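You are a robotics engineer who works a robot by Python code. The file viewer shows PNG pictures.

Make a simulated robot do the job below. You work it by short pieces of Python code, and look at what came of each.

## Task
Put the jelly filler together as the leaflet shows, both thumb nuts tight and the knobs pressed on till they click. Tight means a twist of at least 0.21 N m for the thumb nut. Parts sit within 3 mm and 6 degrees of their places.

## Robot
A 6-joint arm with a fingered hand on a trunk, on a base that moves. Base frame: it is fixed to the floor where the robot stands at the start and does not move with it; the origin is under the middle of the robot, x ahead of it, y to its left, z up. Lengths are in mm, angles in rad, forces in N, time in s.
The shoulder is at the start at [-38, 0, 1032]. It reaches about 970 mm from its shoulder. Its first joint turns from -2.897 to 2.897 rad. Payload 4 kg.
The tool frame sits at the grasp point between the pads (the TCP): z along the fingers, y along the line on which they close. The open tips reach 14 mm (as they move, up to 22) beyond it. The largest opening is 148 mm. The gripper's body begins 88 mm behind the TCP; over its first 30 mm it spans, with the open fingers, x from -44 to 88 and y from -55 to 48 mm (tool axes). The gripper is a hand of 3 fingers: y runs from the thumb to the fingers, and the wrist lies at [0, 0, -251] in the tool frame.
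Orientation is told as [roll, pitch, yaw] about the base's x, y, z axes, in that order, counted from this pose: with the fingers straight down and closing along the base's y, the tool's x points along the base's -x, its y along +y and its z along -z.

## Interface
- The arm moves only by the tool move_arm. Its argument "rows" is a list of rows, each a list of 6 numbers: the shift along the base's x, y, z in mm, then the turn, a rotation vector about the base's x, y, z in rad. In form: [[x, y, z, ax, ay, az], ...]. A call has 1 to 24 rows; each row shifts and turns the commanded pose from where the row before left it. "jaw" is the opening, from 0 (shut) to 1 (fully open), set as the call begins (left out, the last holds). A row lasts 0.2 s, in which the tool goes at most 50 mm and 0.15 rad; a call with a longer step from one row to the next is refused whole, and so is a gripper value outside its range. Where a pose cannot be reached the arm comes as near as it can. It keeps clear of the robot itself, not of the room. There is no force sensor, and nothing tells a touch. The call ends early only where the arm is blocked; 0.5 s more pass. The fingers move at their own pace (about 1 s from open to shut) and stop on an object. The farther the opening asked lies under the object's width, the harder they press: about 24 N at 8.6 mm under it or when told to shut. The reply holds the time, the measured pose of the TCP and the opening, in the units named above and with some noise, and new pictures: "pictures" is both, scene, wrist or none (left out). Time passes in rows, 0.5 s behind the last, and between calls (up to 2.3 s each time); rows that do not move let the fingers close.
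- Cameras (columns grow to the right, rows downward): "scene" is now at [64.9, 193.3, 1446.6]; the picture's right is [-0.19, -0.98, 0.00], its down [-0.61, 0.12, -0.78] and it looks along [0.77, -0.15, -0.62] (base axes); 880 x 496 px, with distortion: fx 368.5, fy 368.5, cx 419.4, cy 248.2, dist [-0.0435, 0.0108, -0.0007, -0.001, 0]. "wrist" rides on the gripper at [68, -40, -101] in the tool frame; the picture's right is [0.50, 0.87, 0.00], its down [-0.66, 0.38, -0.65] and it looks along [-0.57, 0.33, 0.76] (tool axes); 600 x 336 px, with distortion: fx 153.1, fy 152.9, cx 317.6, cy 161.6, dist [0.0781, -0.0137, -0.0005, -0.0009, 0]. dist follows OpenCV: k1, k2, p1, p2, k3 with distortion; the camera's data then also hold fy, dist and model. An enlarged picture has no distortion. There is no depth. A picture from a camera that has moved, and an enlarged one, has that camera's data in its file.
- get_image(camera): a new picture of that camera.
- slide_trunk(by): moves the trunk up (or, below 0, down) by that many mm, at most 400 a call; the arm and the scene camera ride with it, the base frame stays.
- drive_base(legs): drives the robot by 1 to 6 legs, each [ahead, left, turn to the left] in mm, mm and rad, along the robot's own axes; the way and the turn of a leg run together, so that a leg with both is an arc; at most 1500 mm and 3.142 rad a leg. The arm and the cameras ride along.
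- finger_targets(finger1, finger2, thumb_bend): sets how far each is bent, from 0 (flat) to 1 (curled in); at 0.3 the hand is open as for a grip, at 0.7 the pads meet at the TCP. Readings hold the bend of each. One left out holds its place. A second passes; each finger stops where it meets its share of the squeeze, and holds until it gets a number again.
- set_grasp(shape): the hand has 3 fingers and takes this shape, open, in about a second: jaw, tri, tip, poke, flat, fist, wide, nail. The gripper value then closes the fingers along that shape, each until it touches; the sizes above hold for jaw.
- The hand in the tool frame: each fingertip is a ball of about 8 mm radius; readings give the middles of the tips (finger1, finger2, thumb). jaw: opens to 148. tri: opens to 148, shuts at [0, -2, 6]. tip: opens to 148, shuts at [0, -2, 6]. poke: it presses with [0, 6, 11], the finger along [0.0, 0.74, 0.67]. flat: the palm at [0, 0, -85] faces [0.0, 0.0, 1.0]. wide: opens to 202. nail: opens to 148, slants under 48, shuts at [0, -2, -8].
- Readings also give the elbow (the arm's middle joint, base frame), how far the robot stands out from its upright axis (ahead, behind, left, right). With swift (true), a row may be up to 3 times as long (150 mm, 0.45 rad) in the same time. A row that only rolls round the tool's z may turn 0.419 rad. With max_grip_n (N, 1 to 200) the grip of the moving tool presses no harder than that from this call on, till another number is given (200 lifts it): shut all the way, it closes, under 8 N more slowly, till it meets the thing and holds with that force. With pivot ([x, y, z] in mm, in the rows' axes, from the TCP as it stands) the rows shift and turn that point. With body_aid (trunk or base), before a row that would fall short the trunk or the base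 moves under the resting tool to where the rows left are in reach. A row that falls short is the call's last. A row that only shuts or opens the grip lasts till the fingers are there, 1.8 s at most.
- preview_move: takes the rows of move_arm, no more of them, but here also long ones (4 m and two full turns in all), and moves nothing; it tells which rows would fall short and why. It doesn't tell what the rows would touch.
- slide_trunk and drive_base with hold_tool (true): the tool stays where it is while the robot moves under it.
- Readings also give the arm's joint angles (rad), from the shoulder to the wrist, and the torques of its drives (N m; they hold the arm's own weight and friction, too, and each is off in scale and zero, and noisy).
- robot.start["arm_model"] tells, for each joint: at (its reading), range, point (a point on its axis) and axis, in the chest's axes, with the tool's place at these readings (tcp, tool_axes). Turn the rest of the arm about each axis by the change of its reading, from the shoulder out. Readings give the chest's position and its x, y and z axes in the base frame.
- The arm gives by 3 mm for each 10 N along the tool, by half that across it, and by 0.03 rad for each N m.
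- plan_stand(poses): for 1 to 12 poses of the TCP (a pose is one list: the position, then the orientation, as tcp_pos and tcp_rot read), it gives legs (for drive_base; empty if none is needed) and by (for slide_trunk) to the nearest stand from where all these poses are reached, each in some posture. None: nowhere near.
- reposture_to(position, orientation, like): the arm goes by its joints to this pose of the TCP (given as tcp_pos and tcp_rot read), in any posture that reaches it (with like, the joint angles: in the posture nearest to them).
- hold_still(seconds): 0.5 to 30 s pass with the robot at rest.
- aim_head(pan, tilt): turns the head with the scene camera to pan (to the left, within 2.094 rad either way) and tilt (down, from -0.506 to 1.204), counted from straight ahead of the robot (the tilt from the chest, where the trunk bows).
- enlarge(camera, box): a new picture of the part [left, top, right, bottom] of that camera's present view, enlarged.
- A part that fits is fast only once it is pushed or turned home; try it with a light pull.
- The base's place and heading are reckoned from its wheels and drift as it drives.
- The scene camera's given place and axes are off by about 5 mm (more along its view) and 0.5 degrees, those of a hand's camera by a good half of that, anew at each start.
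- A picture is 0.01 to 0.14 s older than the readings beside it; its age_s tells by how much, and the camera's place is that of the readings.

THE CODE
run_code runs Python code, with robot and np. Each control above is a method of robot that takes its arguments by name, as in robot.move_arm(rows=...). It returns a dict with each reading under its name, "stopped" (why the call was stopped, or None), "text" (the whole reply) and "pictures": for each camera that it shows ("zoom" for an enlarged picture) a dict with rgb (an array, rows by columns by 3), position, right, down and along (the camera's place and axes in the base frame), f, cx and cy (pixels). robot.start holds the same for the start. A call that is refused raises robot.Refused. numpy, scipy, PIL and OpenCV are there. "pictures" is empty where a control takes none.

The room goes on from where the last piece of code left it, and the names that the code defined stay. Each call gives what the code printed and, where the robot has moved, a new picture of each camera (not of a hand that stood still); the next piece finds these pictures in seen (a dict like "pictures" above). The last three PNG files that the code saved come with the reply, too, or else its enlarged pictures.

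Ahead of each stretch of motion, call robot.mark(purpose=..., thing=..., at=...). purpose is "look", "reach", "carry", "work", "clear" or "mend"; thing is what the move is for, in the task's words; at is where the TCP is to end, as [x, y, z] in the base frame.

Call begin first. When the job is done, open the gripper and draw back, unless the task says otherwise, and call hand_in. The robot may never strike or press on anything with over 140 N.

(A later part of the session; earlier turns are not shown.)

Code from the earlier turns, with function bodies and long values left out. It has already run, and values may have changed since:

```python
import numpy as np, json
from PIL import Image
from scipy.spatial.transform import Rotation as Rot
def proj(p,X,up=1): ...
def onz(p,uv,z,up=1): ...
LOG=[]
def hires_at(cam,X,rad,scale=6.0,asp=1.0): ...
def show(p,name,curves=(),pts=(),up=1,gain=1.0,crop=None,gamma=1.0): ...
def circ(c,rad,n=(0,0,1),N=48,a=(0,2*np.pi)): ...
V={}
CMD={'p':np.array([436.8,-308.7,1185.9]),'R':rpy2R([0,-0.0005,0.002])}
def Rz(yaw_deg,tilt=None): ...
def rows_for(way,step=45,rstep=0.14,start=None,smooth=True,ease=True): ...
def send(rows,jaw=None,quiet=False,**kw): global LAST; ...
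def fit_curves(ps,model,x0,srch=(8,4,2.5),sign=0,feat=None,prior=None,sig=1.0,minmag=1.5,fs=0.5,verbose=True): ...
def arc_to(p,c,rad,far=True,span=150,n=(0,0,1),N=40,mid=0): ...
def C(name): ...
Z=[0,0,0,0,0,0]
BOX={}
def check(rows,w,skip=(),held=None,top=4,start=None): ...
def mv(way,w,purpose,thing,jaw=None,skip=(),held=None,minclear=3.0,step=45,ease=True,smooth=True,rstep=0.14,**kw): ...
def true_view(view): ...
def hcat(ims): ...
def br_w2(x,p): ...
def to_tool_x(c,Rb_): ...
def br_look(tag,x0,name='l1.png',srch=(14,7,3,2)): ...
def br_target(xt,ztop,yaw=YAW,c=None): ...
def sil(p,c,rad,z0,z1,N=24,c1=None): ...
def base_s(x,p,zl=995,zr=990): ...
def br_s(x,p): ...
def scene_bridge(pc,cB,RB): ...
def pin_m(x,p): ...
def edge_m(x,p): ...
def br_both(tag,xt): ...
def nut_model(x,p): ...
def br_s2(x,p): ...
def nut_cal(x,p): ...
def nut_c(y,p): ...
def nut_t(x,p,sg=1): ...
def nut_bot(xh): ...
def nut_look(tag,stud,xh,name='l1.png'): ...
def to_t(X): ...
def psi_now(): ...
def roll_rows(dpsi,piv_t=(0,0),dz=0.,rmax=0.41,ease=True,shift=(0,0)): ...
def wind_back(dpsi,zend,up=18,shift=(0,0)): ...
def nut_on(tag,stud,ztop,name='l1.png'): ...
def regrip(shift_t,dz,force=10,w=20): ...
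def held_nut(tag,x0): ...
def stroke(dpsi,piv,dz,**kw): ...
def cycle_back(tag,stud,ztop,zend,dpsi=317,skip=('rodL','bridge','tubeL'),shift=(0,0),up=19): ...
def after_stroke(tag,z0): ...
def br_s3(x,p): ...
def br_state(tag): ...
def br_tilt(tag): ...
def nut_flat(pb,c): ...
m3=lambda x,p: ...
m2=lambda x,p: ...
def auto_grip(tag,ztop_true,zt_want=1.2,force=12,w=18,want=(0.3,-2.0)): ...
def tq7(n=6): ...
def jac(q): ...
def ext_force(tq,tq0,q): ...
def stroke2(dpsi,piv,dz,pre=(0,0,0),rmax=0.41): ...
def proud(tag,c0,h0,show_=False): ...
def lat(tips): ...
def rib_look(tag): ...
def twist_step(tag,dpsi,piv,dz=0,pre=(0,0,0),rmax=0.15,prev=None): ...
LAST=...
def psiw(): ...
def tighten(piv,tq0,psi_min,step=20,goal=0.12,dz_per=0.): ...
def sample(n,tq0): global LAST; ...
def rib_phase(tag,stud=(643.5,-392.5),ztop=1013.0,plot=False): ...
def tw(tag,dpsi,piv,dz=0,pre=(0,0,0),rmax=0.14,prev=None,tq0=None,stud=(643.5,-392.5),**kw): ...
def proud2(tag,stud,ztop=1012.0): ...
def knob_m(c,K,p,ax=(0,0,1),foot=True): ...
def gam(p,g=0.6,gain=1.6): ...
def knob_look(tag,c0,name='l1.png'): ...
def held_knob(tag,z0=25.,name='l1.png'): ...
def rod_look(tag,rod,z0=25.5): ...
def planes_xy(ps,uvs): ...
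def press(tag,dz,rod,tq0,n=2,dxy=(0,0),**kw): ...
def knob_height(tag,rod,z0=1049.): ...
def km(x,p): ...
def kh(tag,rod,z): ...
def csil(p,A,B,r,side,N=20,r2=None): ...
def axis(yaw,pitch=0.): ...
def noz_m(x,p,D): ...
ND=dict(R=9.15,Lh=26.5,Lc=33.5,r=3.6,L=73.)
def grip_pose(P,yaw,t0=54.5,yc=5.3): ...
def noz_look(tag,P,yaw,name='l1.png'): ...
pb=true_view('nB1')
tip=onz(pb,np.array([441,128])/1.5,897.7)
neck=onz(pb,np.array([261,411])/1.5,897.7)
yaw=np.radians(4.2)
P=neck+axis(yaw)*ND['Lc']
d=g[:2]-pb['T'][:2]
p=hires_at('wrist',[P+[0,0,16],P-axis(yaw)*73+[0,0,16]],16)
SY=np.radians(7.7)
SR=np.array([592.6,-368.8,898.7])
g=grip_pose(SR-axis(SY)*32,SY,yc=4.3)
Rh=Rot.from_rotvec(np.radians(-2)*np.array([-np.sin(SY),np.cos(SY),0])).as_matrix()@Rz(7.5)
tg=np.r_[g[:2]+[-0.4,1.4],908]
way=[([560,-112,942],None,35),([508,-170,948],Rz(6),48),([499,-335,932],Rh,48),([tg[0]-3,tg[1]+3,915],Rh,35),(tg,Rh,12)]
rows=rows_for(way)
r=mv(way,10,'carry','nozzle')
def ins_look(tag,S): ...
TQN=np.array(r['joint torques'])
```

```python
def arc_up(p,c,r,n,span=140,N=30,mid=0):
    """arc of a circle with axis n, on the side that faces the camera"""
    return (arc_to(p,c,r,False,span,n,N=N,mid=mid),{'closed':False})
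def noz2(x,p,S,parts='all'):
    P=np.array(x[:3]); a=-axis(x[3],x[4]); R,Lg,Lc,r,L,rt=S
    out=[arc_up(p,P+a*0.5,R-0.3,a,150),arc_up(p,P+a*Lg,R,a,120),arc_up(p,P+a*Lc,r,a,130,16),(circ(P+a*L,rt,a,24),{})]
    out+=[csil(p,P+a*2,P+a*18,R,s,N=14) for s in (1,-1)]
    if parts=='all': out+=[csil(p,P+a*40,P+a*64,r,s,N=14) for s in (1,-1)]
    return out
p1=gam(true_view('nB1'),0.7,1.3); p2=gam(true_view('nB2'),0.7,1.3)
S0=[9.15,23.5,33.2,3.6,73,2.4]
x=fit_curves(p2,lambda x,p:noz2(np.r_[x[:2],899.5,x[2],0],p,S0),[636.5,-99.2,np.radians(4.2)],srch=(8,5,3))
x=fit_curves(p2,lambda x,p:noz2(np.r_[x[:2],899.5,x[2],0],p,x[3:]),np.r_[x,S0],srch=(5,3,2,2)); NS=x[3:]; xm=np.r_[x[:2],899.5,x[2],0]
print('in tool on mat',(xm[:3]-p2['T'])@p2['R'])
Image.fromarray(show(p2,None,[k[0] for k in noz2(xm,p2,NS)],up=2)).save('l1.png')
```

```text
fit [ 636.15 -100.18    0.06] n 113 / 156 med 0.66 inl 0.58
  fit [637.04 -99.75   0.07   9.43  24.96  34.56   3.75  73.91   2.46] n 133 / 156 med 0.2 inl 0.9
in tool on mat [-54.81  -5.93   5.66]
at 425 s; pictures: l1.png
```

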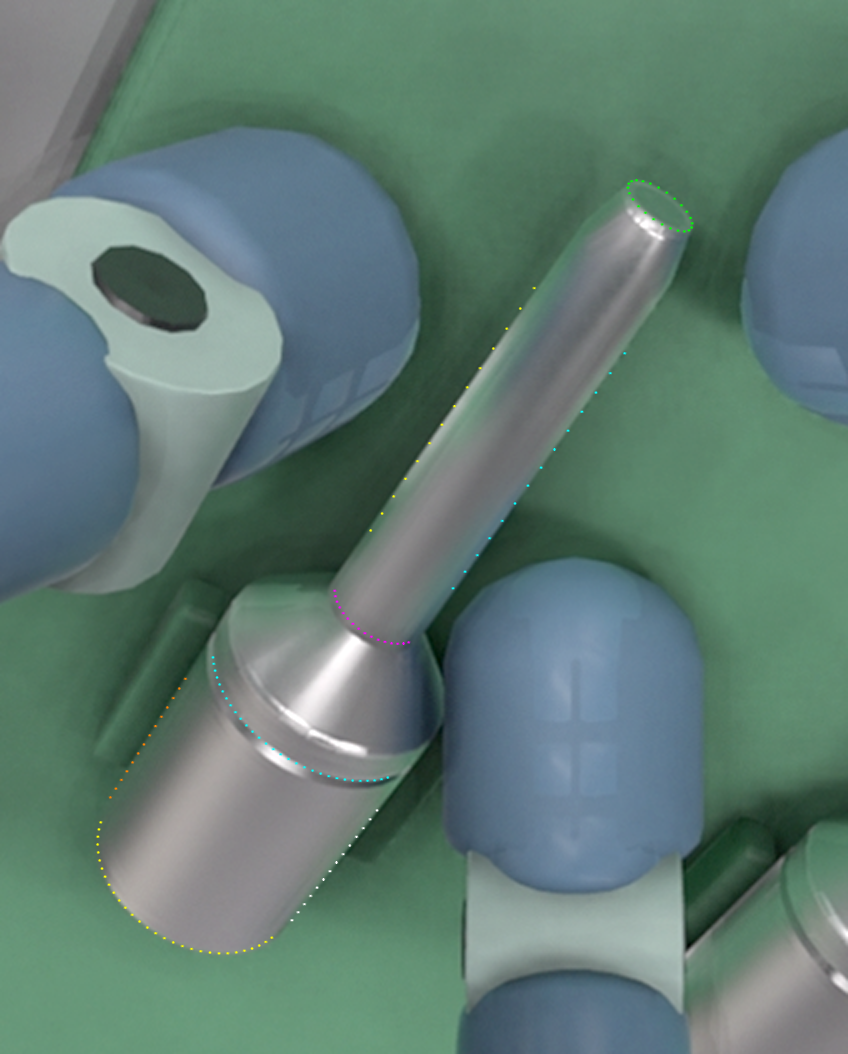

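```python
def spig_m(x,p,r=5.0,tip=False,L=22.):
    P=np.array(x[:3]); a=-axis(x[3])
    out=[arc_up(p,P,r,a,150,24)]+[csil(p,P+a*1,P+a*15,r,s,N=14) for s in (1,-1)]
    if tip: out.append((circ(P+a*L,3.4,a,24),{}))
    return out
def fit_held(tag,zg=5.6,x0=None,verbose=True):
    pw=gam(true_view(tag),0.7,1.3); T=pw['T']; R=pw['R']
    if x0 is None:
        P=T+R@np.array([-54.8,-4.6,zg+2]); a=R@np.array([-1,0,0.035]); x0=np.r_[P,np.arctan2(a[1],a[0]),np.arcsin(a[2])]
    def grip_z(x): return ((x[:3]-axis(x[3],x[4])*54.8-T)@R)[2]
    x=fit_curves(pw,lambda x,p:noz2(x,p,NS,'hub'),x0,srch=(10,6,3,2),prior=lambda x:[(grip_z(x)-zg)*4],verbose=verbose)
    if verbose: print('hub end',x[:3].round(2),'yaw,pitch',np.degrees(x[3:]).round(2),'end in tool',((x[:3]-T)@R).round(2),'grip in tool',((x[:3]-axis(x[3],x[4])*54.8-T)@R).round(2))
    return x,pw
for k in ('nB3','nB4'): fit_held(k)
xn,pw=fit_held('nB5')
ps=gam(C('nB5s'),0.7,1.3)
xs_s=fit_curves(ps,lambda x,p:spig_m(np.r_[x[:2],898.7,SY],p,x[2],True,x[3]),[SR[0],SR[1],5,22],srch=(6,3,2))
for z in (898.7,900.5):
    xs=fit_curves(pw,lambda x,p:spig_m(np.r_[x[:2],z,SY],p,x[2]),[SR[0],SR[1],5],srch=(10,6,3,2))
Image.fromarray(show(pw,None,[k[0] for k in noz2(xn,pw,NS,'hub')]+[k[0] for k in spig_m(np.r_[xs[:2],z,SY],pw,xs[2])],up=1.8)).save('l1.png')
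Image.fromarray(show(ps,None,[k[0] for k in noz2(xn,ps,NS,'hub')]+[k[0] for k in spig_m(np.r_[xs_s[:2],898.7,SY],ps,xs_s[2],True,xs_s[3])],up=4,crop=(0,0,900,800))).save('l2.png')
```

```text
fit [635.31 -98.58 901.15   0.11  -0.06] n 106 / 128 med 0.26 inl 0.84
hub end [635.31 -98.58 901.15] yaw,pitch [ 6.07 -3.42] end in tool [-52.85  -4.33   4.07] grip in tool [ 1.84 -5.87  0.97]
  fit [635.36 -97.27 915.31   0.12  -0.1 ] n 108 / 128 med 0.34 inl 0.81
hub end [635.36 -97.27 915.31] yaw,pitch [ 6.65 -5.56] end in tool [-52.55  -4.08   6.03] grip in tool [ 1.96 -6.2   0.81]
  fit [ 558.15 -374.07  903.38    0.16   -0.05] n 96 / 128 med 0.3 inl 0.85
hub end [ 558.15 -374.07  903.38] yaw,pitch [ 9.3  -3.13] end in tool [-53.29  -5.49   6.26] grip in tool [ 1.28 -6.99  1.47]
  fit [ 594.32 -368.54    5.78   21.64] n 64 / 76 med 0.18 inl 0.95
  fit [ 593.5  -367.79    5.79] n 48 / 52 med 0.14 inl 1.0
  fit [ 590.98 -368.75    5.69] n 48 / 52 med 0.16 inl 1.0
at 425 s; pictures: l1.png, l2.png
```

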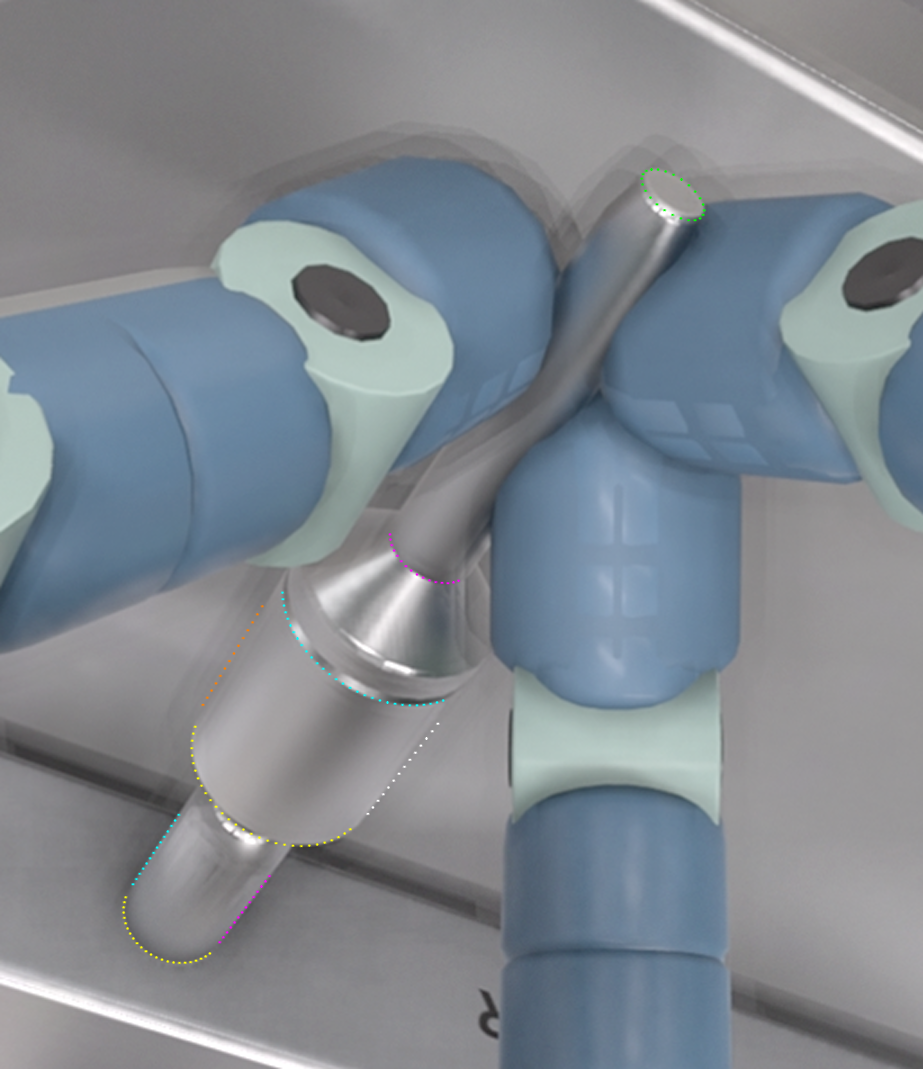

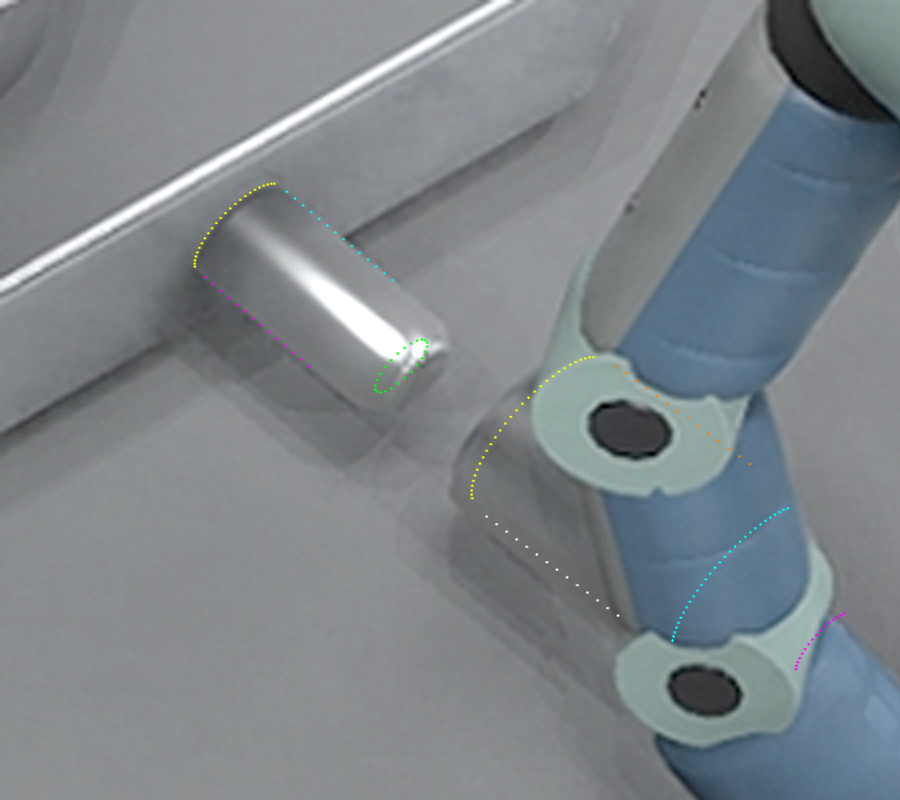

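```python
def shifted(p,d):
    q=dict(p); q['position']=np.array(p['position'])+d; return q
def joint(tag,S,x0=None,zs=899.0,tube=True,crop=None,verbose=True):
    pw=gam(true_view(tag),0.7,1.3); ps=gam(C(tag+'s'),0.7,1.3)
    xs=fit_curves(pw,lambda x,p:spig_m(np.r_[x[:2],zs,SY],p,5.75),S[:2],srch=(10,6,3,2),verbose=False); Sw=np.r_[xs,zs]
    xq=fit_curves(ps,lambda x,p:spig_m(np.r_[x[:2],zs,SY],p,5.75),S[:2],srch=(8,4,2),verbose=False)
    ps=shifted(ps,np.r_[xs-xq,0])
    if x0 is None: x0,_=fit_held(tag,verbose=False)
    def m(x,p):
        if p['cam']=='wrist': return noz2(x,p,NS,'hub')
        P=np.array(x[:3]); a=-axis(x[3],x[4]); R=NS[0]
        c=arc_to(p,P+a*0.5,R-0.3,False,150,a,N=30); uv=proj(p,c); c=c[np.argsort(uv[:,0])[:14]]; c=c[np.argsort(proj(p,c)[:,1])]
        sl=[csil(p,P+a*2,P+a*14,R,s,N=14) for s in (1,-1)]; sl=sl[int(np.argmax([proj(p,k[0])[:,1].mean() for k in sl]))]
        return [(c,{'closed':False,'k':0.7}),(sl[0],{'closed':False,'k':0.4})]
    x=fit_curves([pw,ps],m,x0,srch=(9,6,3,2),minmag=0.8,verbose=verbose)
    a=axis(SY); n=np.array([-a[1],a[0],0]); d=Sw-x[:3]; T=pw['T']; R=pw['R']
    print('spigot root',Sw.round(2),'hub end',x[:3].round(2),'yaw,pitch',np.degrees(x[3:]).round(2),'| root - hub end: along, left, up',np.round([d@a,d@n,d[2]],2),'| end in tool',((x[:3]-T)@R).round(2),'grip in tool',((x[:3]-axis(x[3],x[4])*54.8-T)@R).round(2))
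    A=show(pw,None,[k[0] for k in m(x,pw)]+[k[0] for k in spig_m(np.r_[Sw,SY],pw,5.75)],up=1.4)
    P=x[:3]; a_=-axis(x[3],x[4])
    B=show(ps,None,[k[0] for k in m(x,ps)]+[k[0] for k in spig_m(np.r_[Sw,SY],ps,5.75)]+[csil(ps,P+a_*40,P+a_*70,3.75,s)[0] for s in (1,-1)],up=3)
    Image.fromarray(hcat([A,B])).save('l1.png'); return x,Sw
xn,Sw=joint('nB5',SR)
```

```text
fit [ 559.5  -373.51  902.32    0.16   -0.05] n 115 / 156 med 0.36 inl 0.81
spigot root [ 593.11 -367.95  899.  ] hub end [ 559.5  -373.51  902.32] yaw,pitch [ 9.05 -2.61] | root - hub end: along, left, up [34.05  1.01 -3.32] | end in tool [-54.68  -5.12   7.37] grip in tool [-0.06 -6.38  3.07]
at 425 s; pictures: l1.png
```

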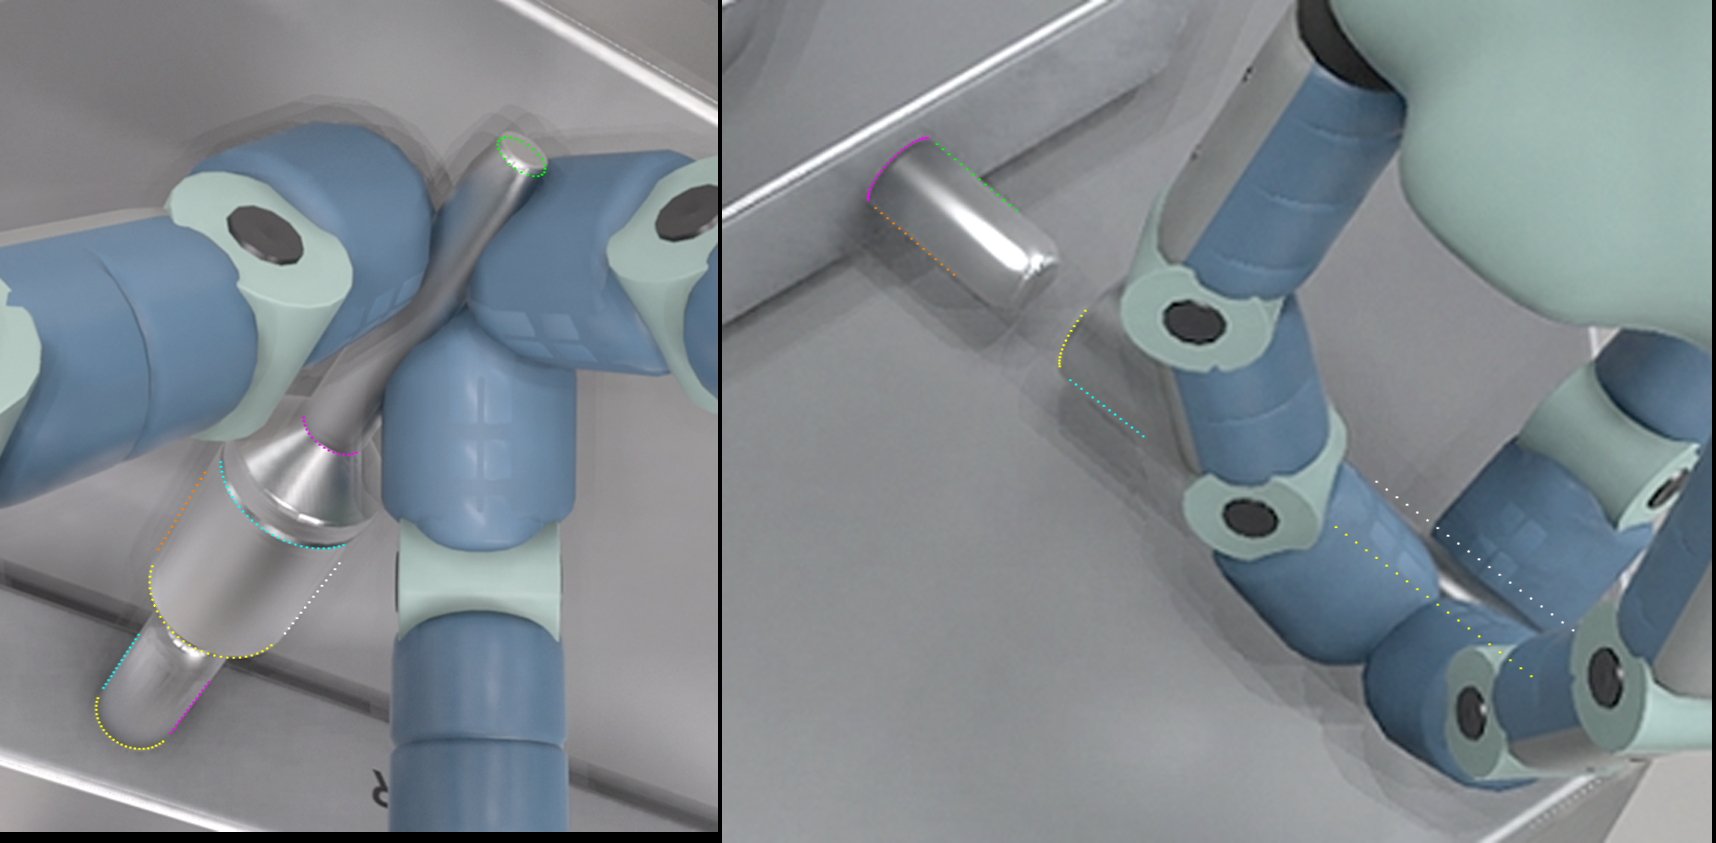

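```python
def noz_move(xn,along,left,up,dyaw=0.,dpitch=0.,n=2,purpose='carry',**kw):
    a=axis(SY); nn=np.array([-a[1],a[0],0]); d=a*along+nn*left+[0,0,up]
    dR=Rot.from_rotvec(np.array([0,0,np.radians(dyaw)])-nn*np.radians(dpitch))
    off=CMD['R']@np.array([-54.8,-5,6.5]); dp=d+off-dR.apply(off)
    rows=[list(map(float,np.r_[dp/n,dR.as_rotvec()/n]))]*n
    robot.mark(purpose=purpose,thing='nozzle',at=list(map(float,CMD['p']+dp)))
    r=send(rows,pictures='none',**kw); f=ext_force(r['joint torques'],TQN,r['joint angles']); print('force along, left, up',np.round([f[:3]@a,f[:3]@nn,f[2]],1),'twist',f[3].round(2)); return r
r=noz_move(xn,7.5,0.8,-3.0,-1.0,1.5)
ins_look('nB6',SR); xn,Sw=joint('nB6',SR)
```

```text
t 425.9 tcp [512.8, -373.0, 905.0] rot [0.003, -0.058, 0.121] err [-0.3  -1.02  1.44] [2.2 3.4 7.7] w 7.0 stop None
   tips [[7.4, 3.8, 4.9], [-5.8, 4.4, 3.5], [0.0, -14.1, 5.7]] q [0.829, 0.675, 0.0, 1.782, 0.201, 0.602, -2.679] tq [1.01, -17.41, 0.39, -5.53, 0.05, -0.15, 0.07] chest [119.8, 3.2, 1162.3]
force along, left, up [-1.2 -0.2  1.7] twist -0.05
  fit [ 567.97 -371.06  899.38    0.14   -0.04] n 129 / 156 med 0.47 inl 0.78
spigot root [ 593.51 -368.03  899.  ] hub end [ 567.97 -371.06  899.38] yaw,pitch [ 7.99 -2.15] | root - hub end: along, left, up [25.72 -0.42 -0.38] | end in tool [-54.66  -5.19   8.66] grip in tool [-0.13 -6.25  3.33]
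at 426 s; pictures: scene, wrist, l2.png, l1.png
```

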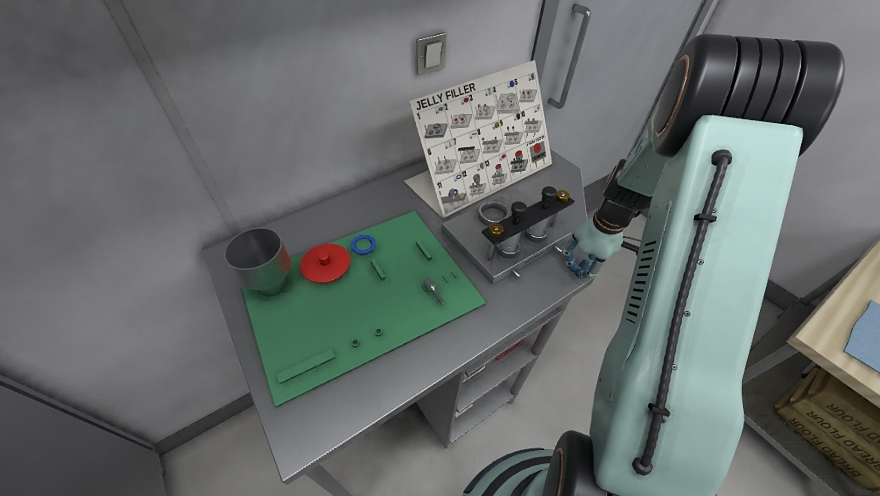

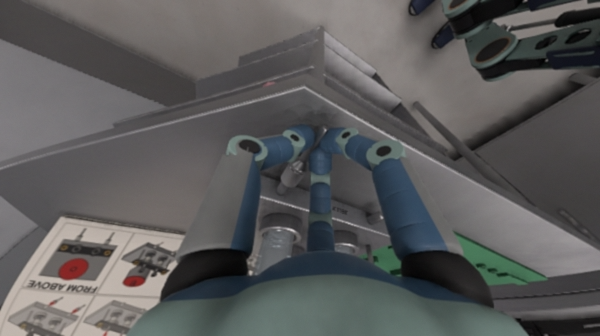

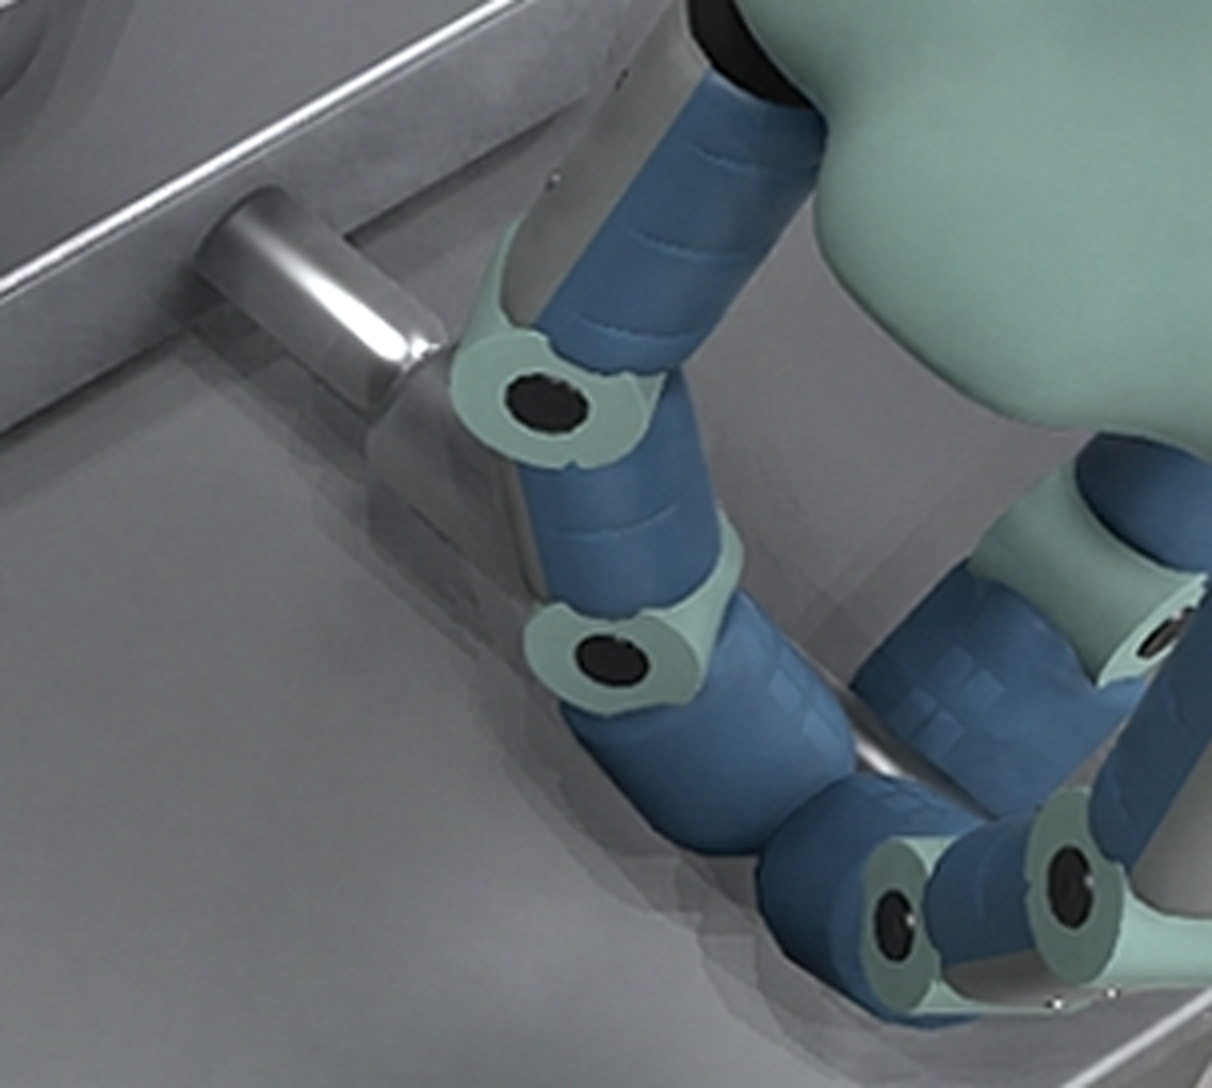

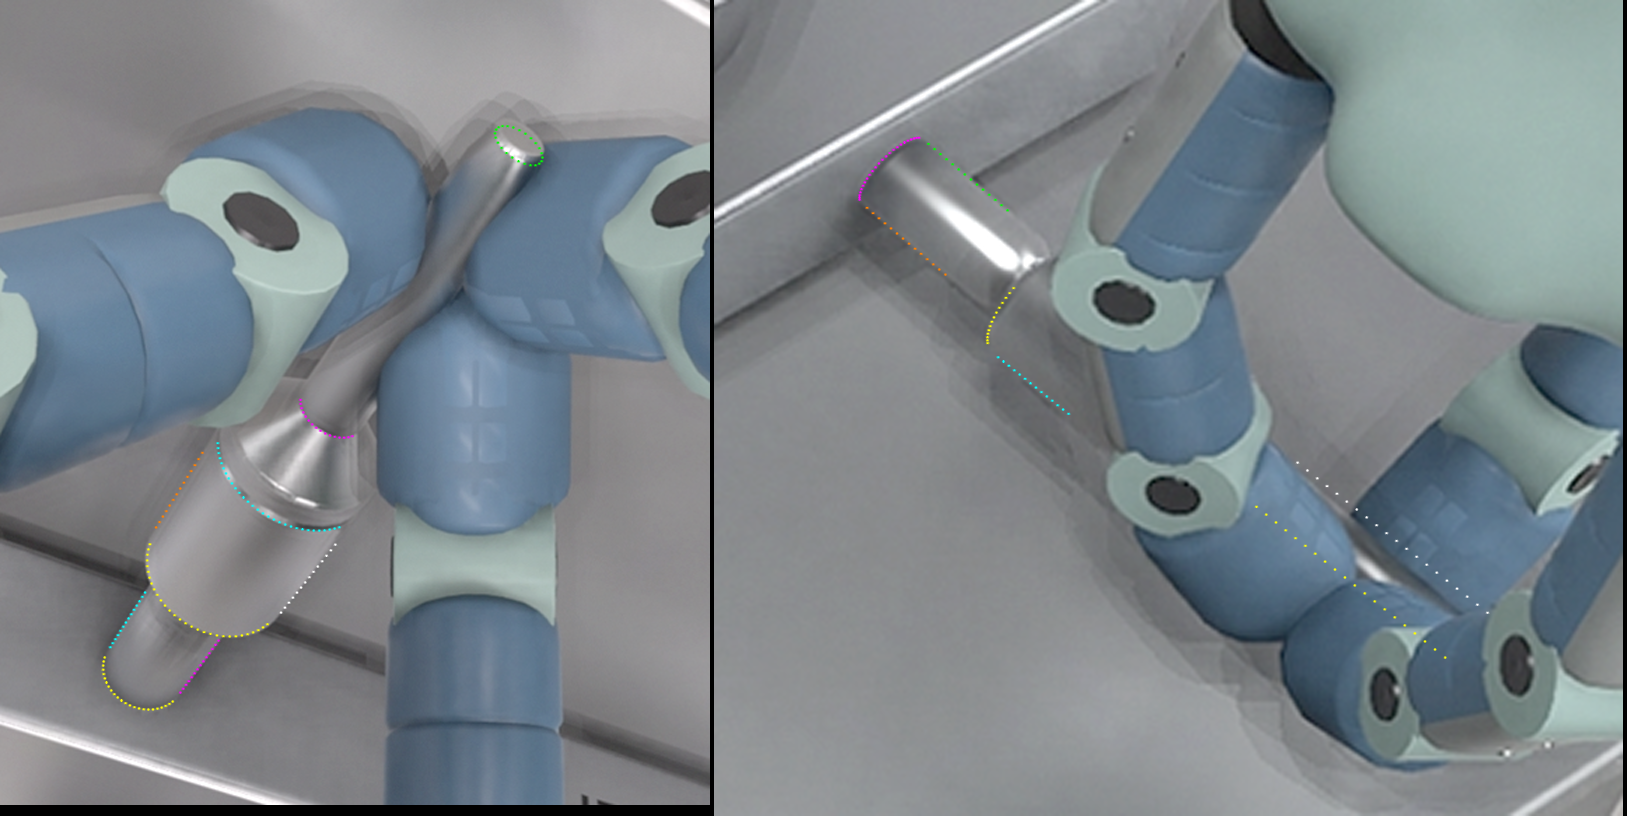

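```python
r=noz_move(xn,13,-0.3,0.0,0,0.5,n=3,purpose='work')
ins_look('nB7',SR); xh,pw=fit_held('nB7')
```

```text
t 426.8 tcp [526.8, -371.1, 904.0] rot [-0.001, -0.065, 0.119] err [ 0.8  -0.56  0.92] [-2.2  4.6  5.5] w 7.3 stop None
   tips [[7.4, 3.8, 4.9], [-5.8, 4.4, 3.5], [0.0, -14.1, 5.7]] q [0.81, 0.689, 0.0, 1.756, 0.202, 0.606, -2.66] tq [0.69, -18.62, 0.56, -5.26, 0.04, -0.14, 0.03] chest [119.9, 3.2, 1162.3]
force along, left, up [-1.2 -0.4  0.5] twist -0.09
  fit [ 581.56 -369.94  899.11    0.13   -0.01] n 107 / 128 med 0.51 inl 0.78
hub end [ 581.56 -369.94  899.11] yaw,pitch [ 7.26 -0.41] end in tool [-54.75  -5.22   7.98] grip in tool [-0.09 -5.63  3.97]
at 427 s; pictures: scene, wrist, l1.png, l2.png
```

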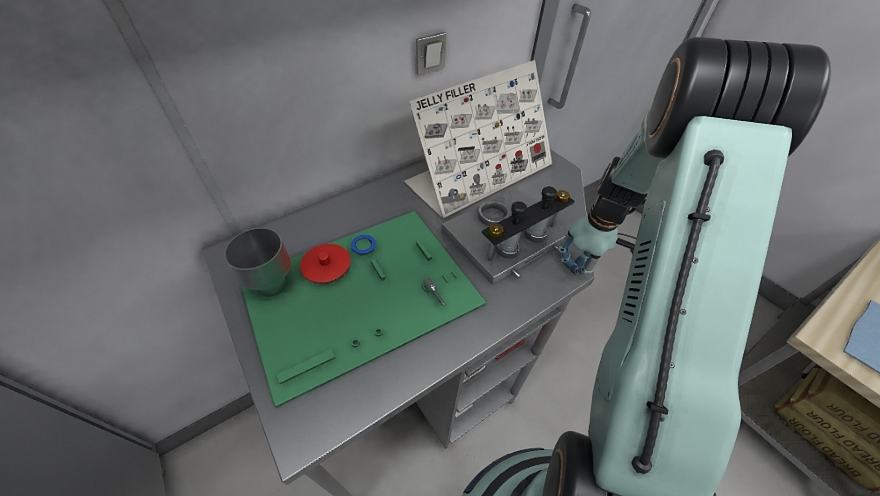

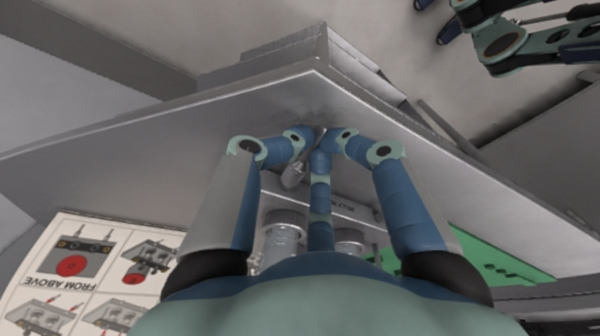

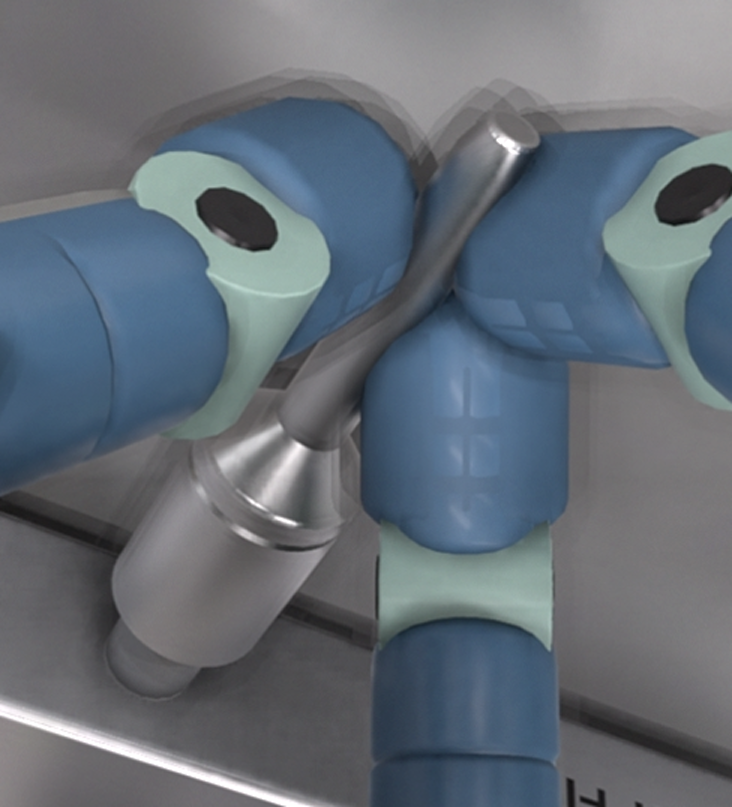

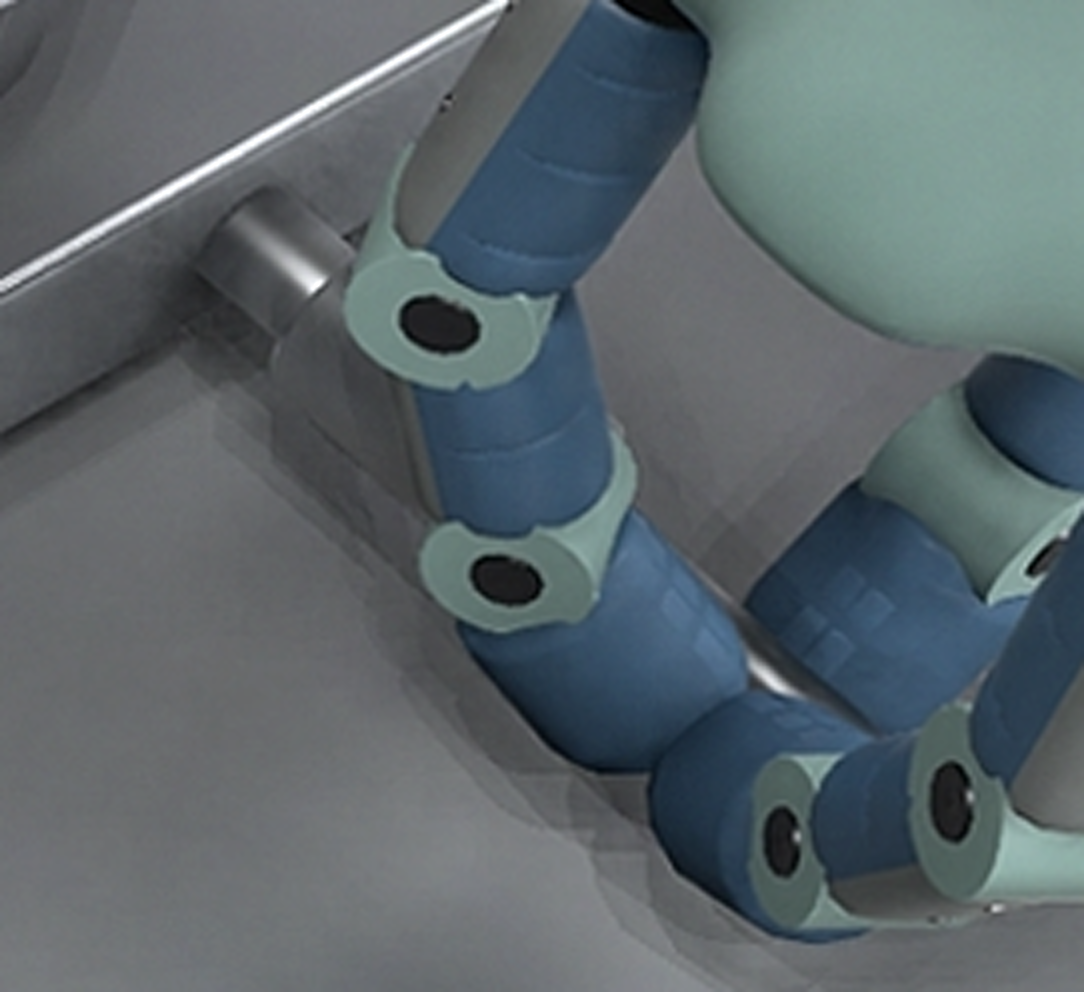

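```python
print(check([list(np.r_[axis(SY)*18,0,0,0])],10))
r=noz_move(xn,12,0,0,n=3,purpose='work')
ins_look('nB8',SR); xh,pw=fit_held('nB8')
```

```text
clear: [(2.9, 'table', 'f1', 0), (3.6, 'spigR', 'f2', 0), (13.0, 'plate', 'f2', 0), (21.8, 'sockR', 'f2', 0)]
2.9
t 428.0 tcp [537.5, -368.8, 904.5] rot [-0.004, -0.069, 0.121] err [-0.39  0.13  1.42] [-4.7  0.3  7.3] w 7.3 stop None
   tips [[7.4, 3.8, 4.9], [-5.8, 4.4, 3.5], [0.0, -14.1, 5.7]] q [0.791, 0.702, 0.0, 1.728, 0.195, 0.618, -2.634] tq [0.92, -17.76, 0.64, -5.89, 0.03, 0.0, 0.04] chest [119.8, 3.2, 1162.3]
force along, left, up [-0.9 -0.7  0.1] twist -0.08
  fit [ 590.9  -368.66  900.74    0.15   -0.04] n 109 / 128 med 0.28 inl 0.82
hub end [ 590.9  -368.66  900.74] yaw,pitch [ 8.68 -2.29] end in tool [-52.5   -5.69   6.4 ] grip in tool [ 1.96 -7.41  0.5 ]
at 428 s; pictures: scene, wrist, l1.png, l2.png
```

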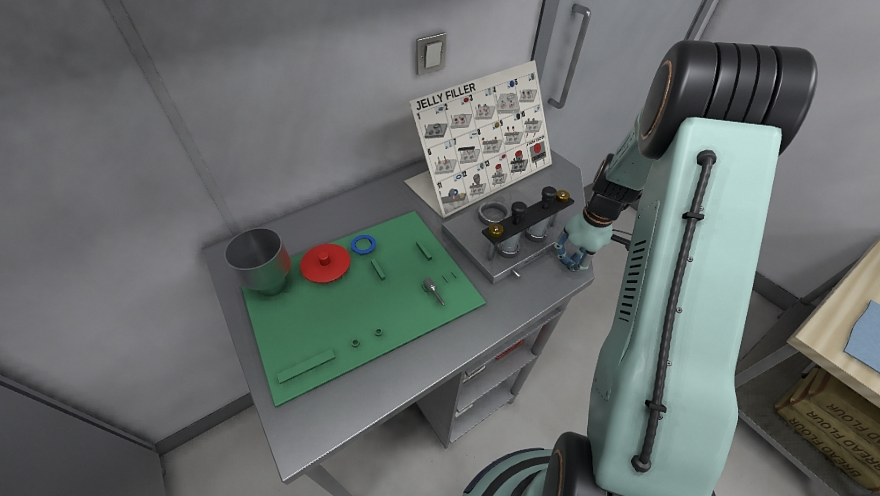

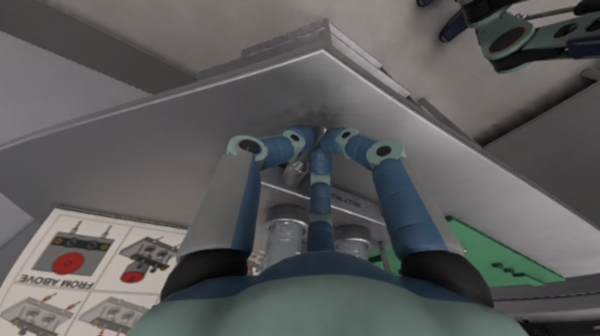

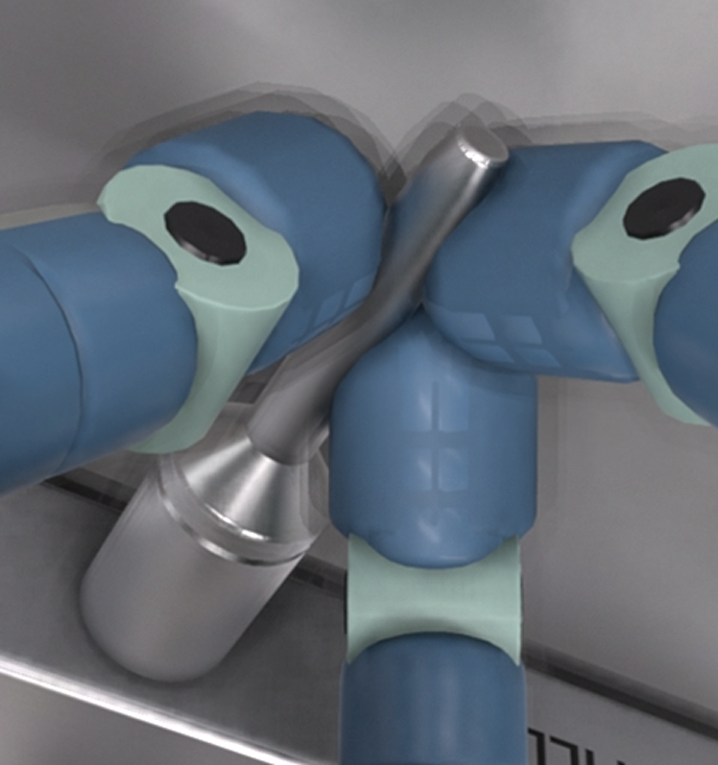

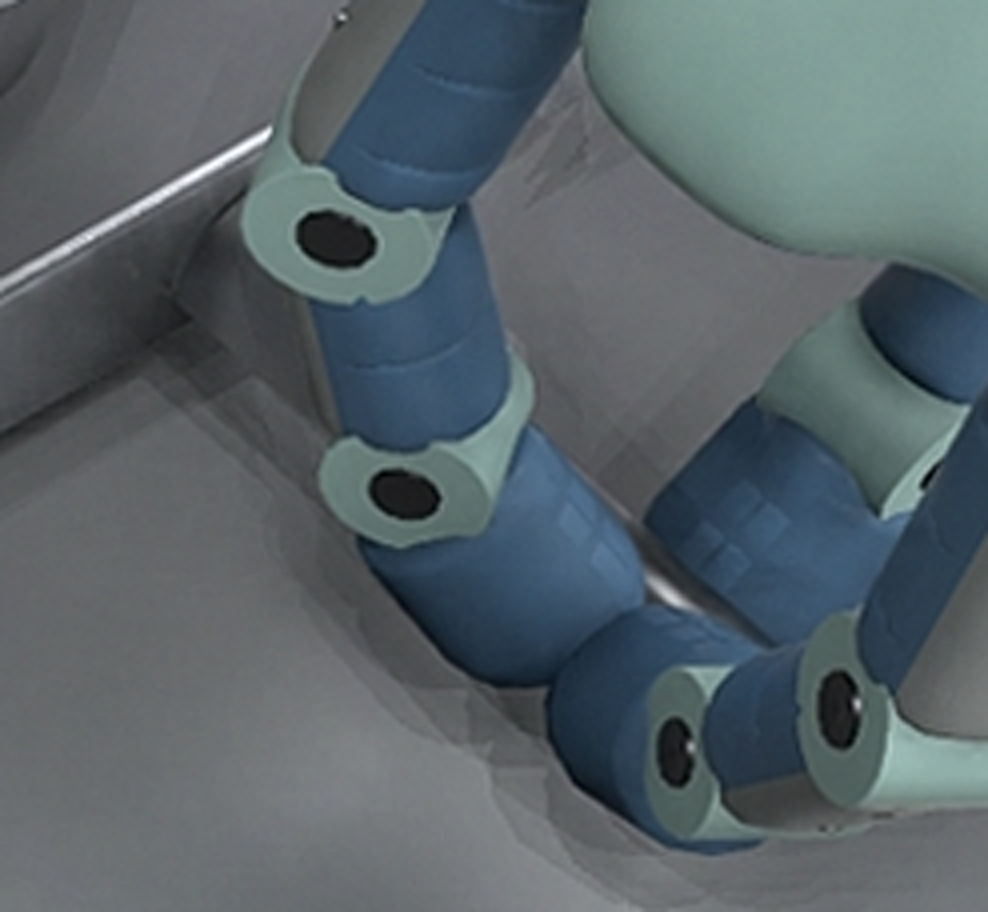

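```python
r=noz_move(xn,4,0,0,n=2,purpose='work')
ins_look('nB9',SR); xh,pw=fit_held('nB9')
```

```text
t 428.7 tcp [539.6, -369.9, 904.3] rot [0.0, -0.067, 0.116] err [-2.25 -1.5   1.22] [-0.9  2.7  2.5] w 7.2 stop None
   tips [[7.4, 3.8, 4.9], [-5.8, 4.4, 3.5], [0.0, -14.1, 5.7]] q [0.789, 0.703, 0.0, 1.721, 0.192, 0.623, -2.628] tq [-1.58, -18.89, 0.65, -7.56, 0.52, -0.65, 0.05] chest [119.1, 3.2, 1162.2]
force along, left, up [-5.4 -0.2 -0.2] twist -0.08
  fit [ 592.97 -368.62  900.37    0.16   -0.04] n 113 / 128 med 0.31 inl 0.88
hub end [ 592.97 -368.62  900.37] yaw,pitch [ 8.9  -2.17] end in tool [-52.77  -4.92   7.25] grip in tool [ 1.7  -6.99  1.52]
at 429 s; pictures: scene, wrist, l1.png, l2.png
```

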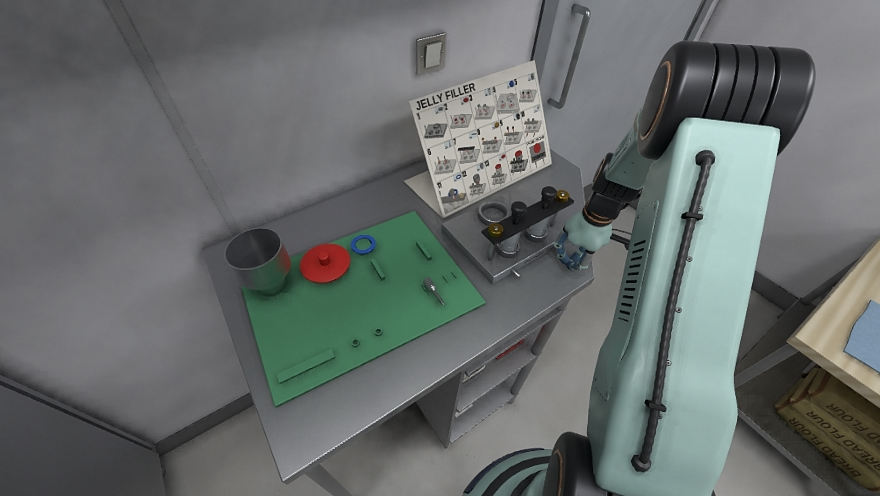

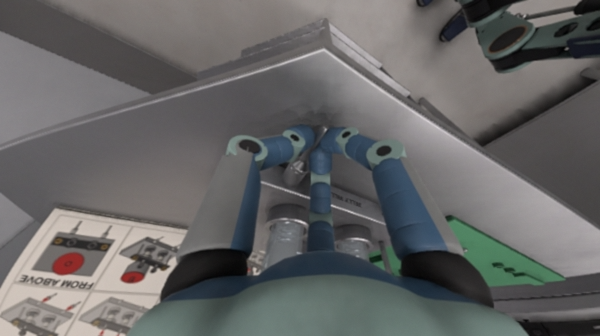

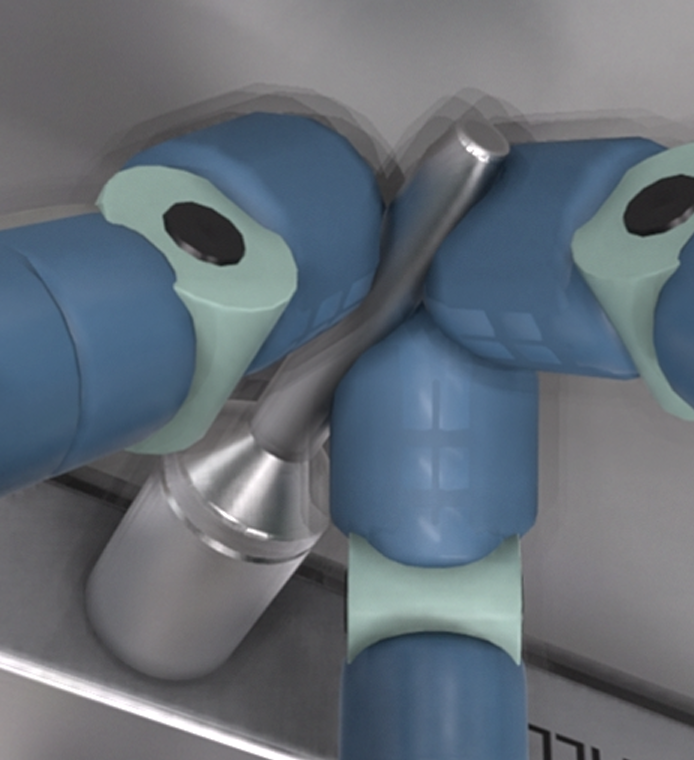

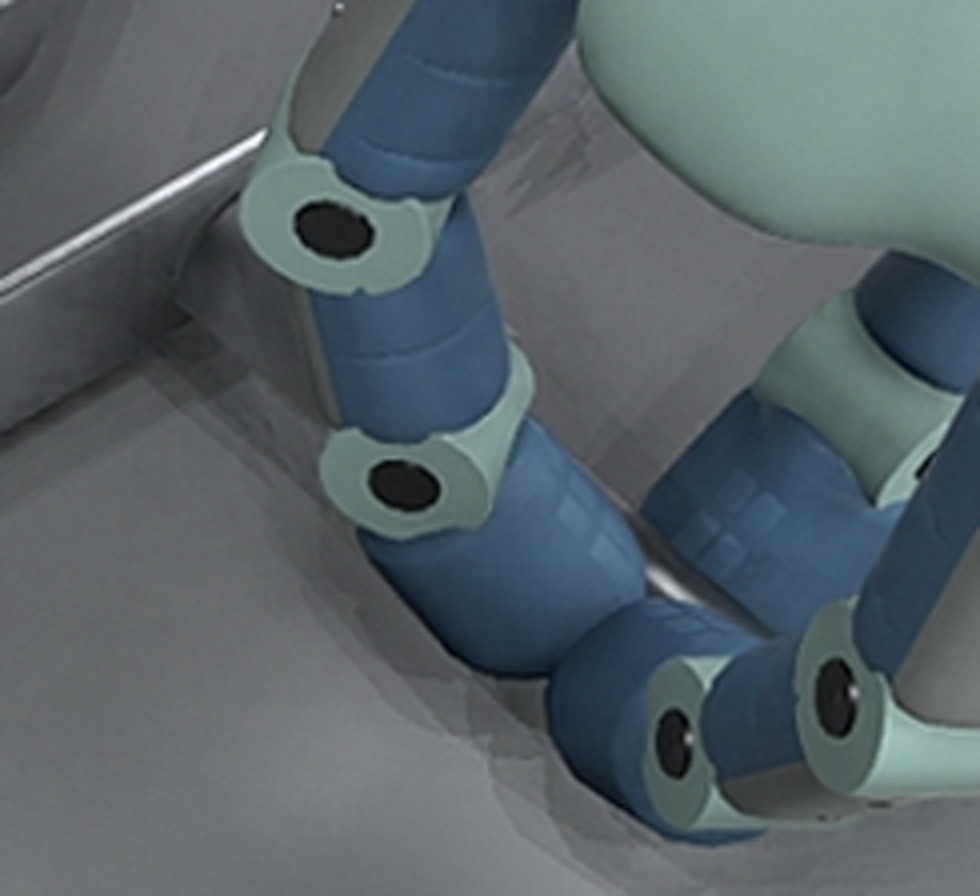

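```python
r=noz_move(xn,3.5,0,0,n=2,purpose='work'); ins_look('nB10',SR); xh,pw=fit_held('nB10')
r=noz_move(xn,-9.5,0,0,n=3,purpose='work'); ins_look('nB11',SR); xh,pw=fit_held('nB11')
Image.fromarray(hcat([show(V[k],None,up=1.3,gain=1.4) for k in ('nB10','nB11')])).save('l1.png')
```

```text
t 429.6 tcp [541.7, -369.5, 904.5] rot [0.001, -0.066, 0.116] err [-3.62 -1.57  1.42] [-0.1  3.8  2.6] w 7.1 stop None
   tips [[9.1, 3.8, 5.3], [-4.4, 4.2, 3.2], [0.0, -14.1, 5.7]] q [0.784, 0.709, 0.0, 1.71, 0.187, 0.63, -2.618] tq [-3.4, -19.9, 0.56, -9.09, 1.28, -1.39, 0.02] chest [119.5, 1.5, 1162.7]
force along, left, up [-11.1  -0.1   0.3] twist -0.1
  fit [ 593.62 -368.7   899.71    0.15   -0.05] n 115 / 128 med 0.33 inl 0.9
hub end [ 593.62 -368.7   899.71] yaw,pitch [ 8.66 -2.67] end in tool [-50.63  -5.     7.43] grip in tool [ 3.79 -6.84  1.33]
t 430.7 tcp [537.4, -367.9, 903.3] rot [-0.002, -0.069, 0.12] err [1.49 1.3  0.22] [-2.7  0.5  6.4] w 6.4 stop None
   tips [[7.6, 4.2, 5.5], [-5.1, 4.1, 4.8], [0.0, -14.1, 5.7]] q [0.794, 0.702, 0.0, 1.73, 0.197, 0.614, -2.639] tq [0.92, -17.72, 0.64, -5.68, -0.13, 0.0, 0.12] chest [121.0, 1.3, 1163.2]
force along, left, up [ 0.1 -0.2  0.2] twist -0.01
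  fit [ 590.02 -368.    899.58    0.14   -0.01] n 110 / 128 med 0.47 inl 0.79
hub end [ 590.02 -368.    899.58] yaw,pitch [ 8.3  -0.85] end in tool [-52.47  -4.88   6.83] grip in tool [ 2.12 -6.24  2.26]
at 431 s; pictures: scene, wrist, l2.png, l1.png
```

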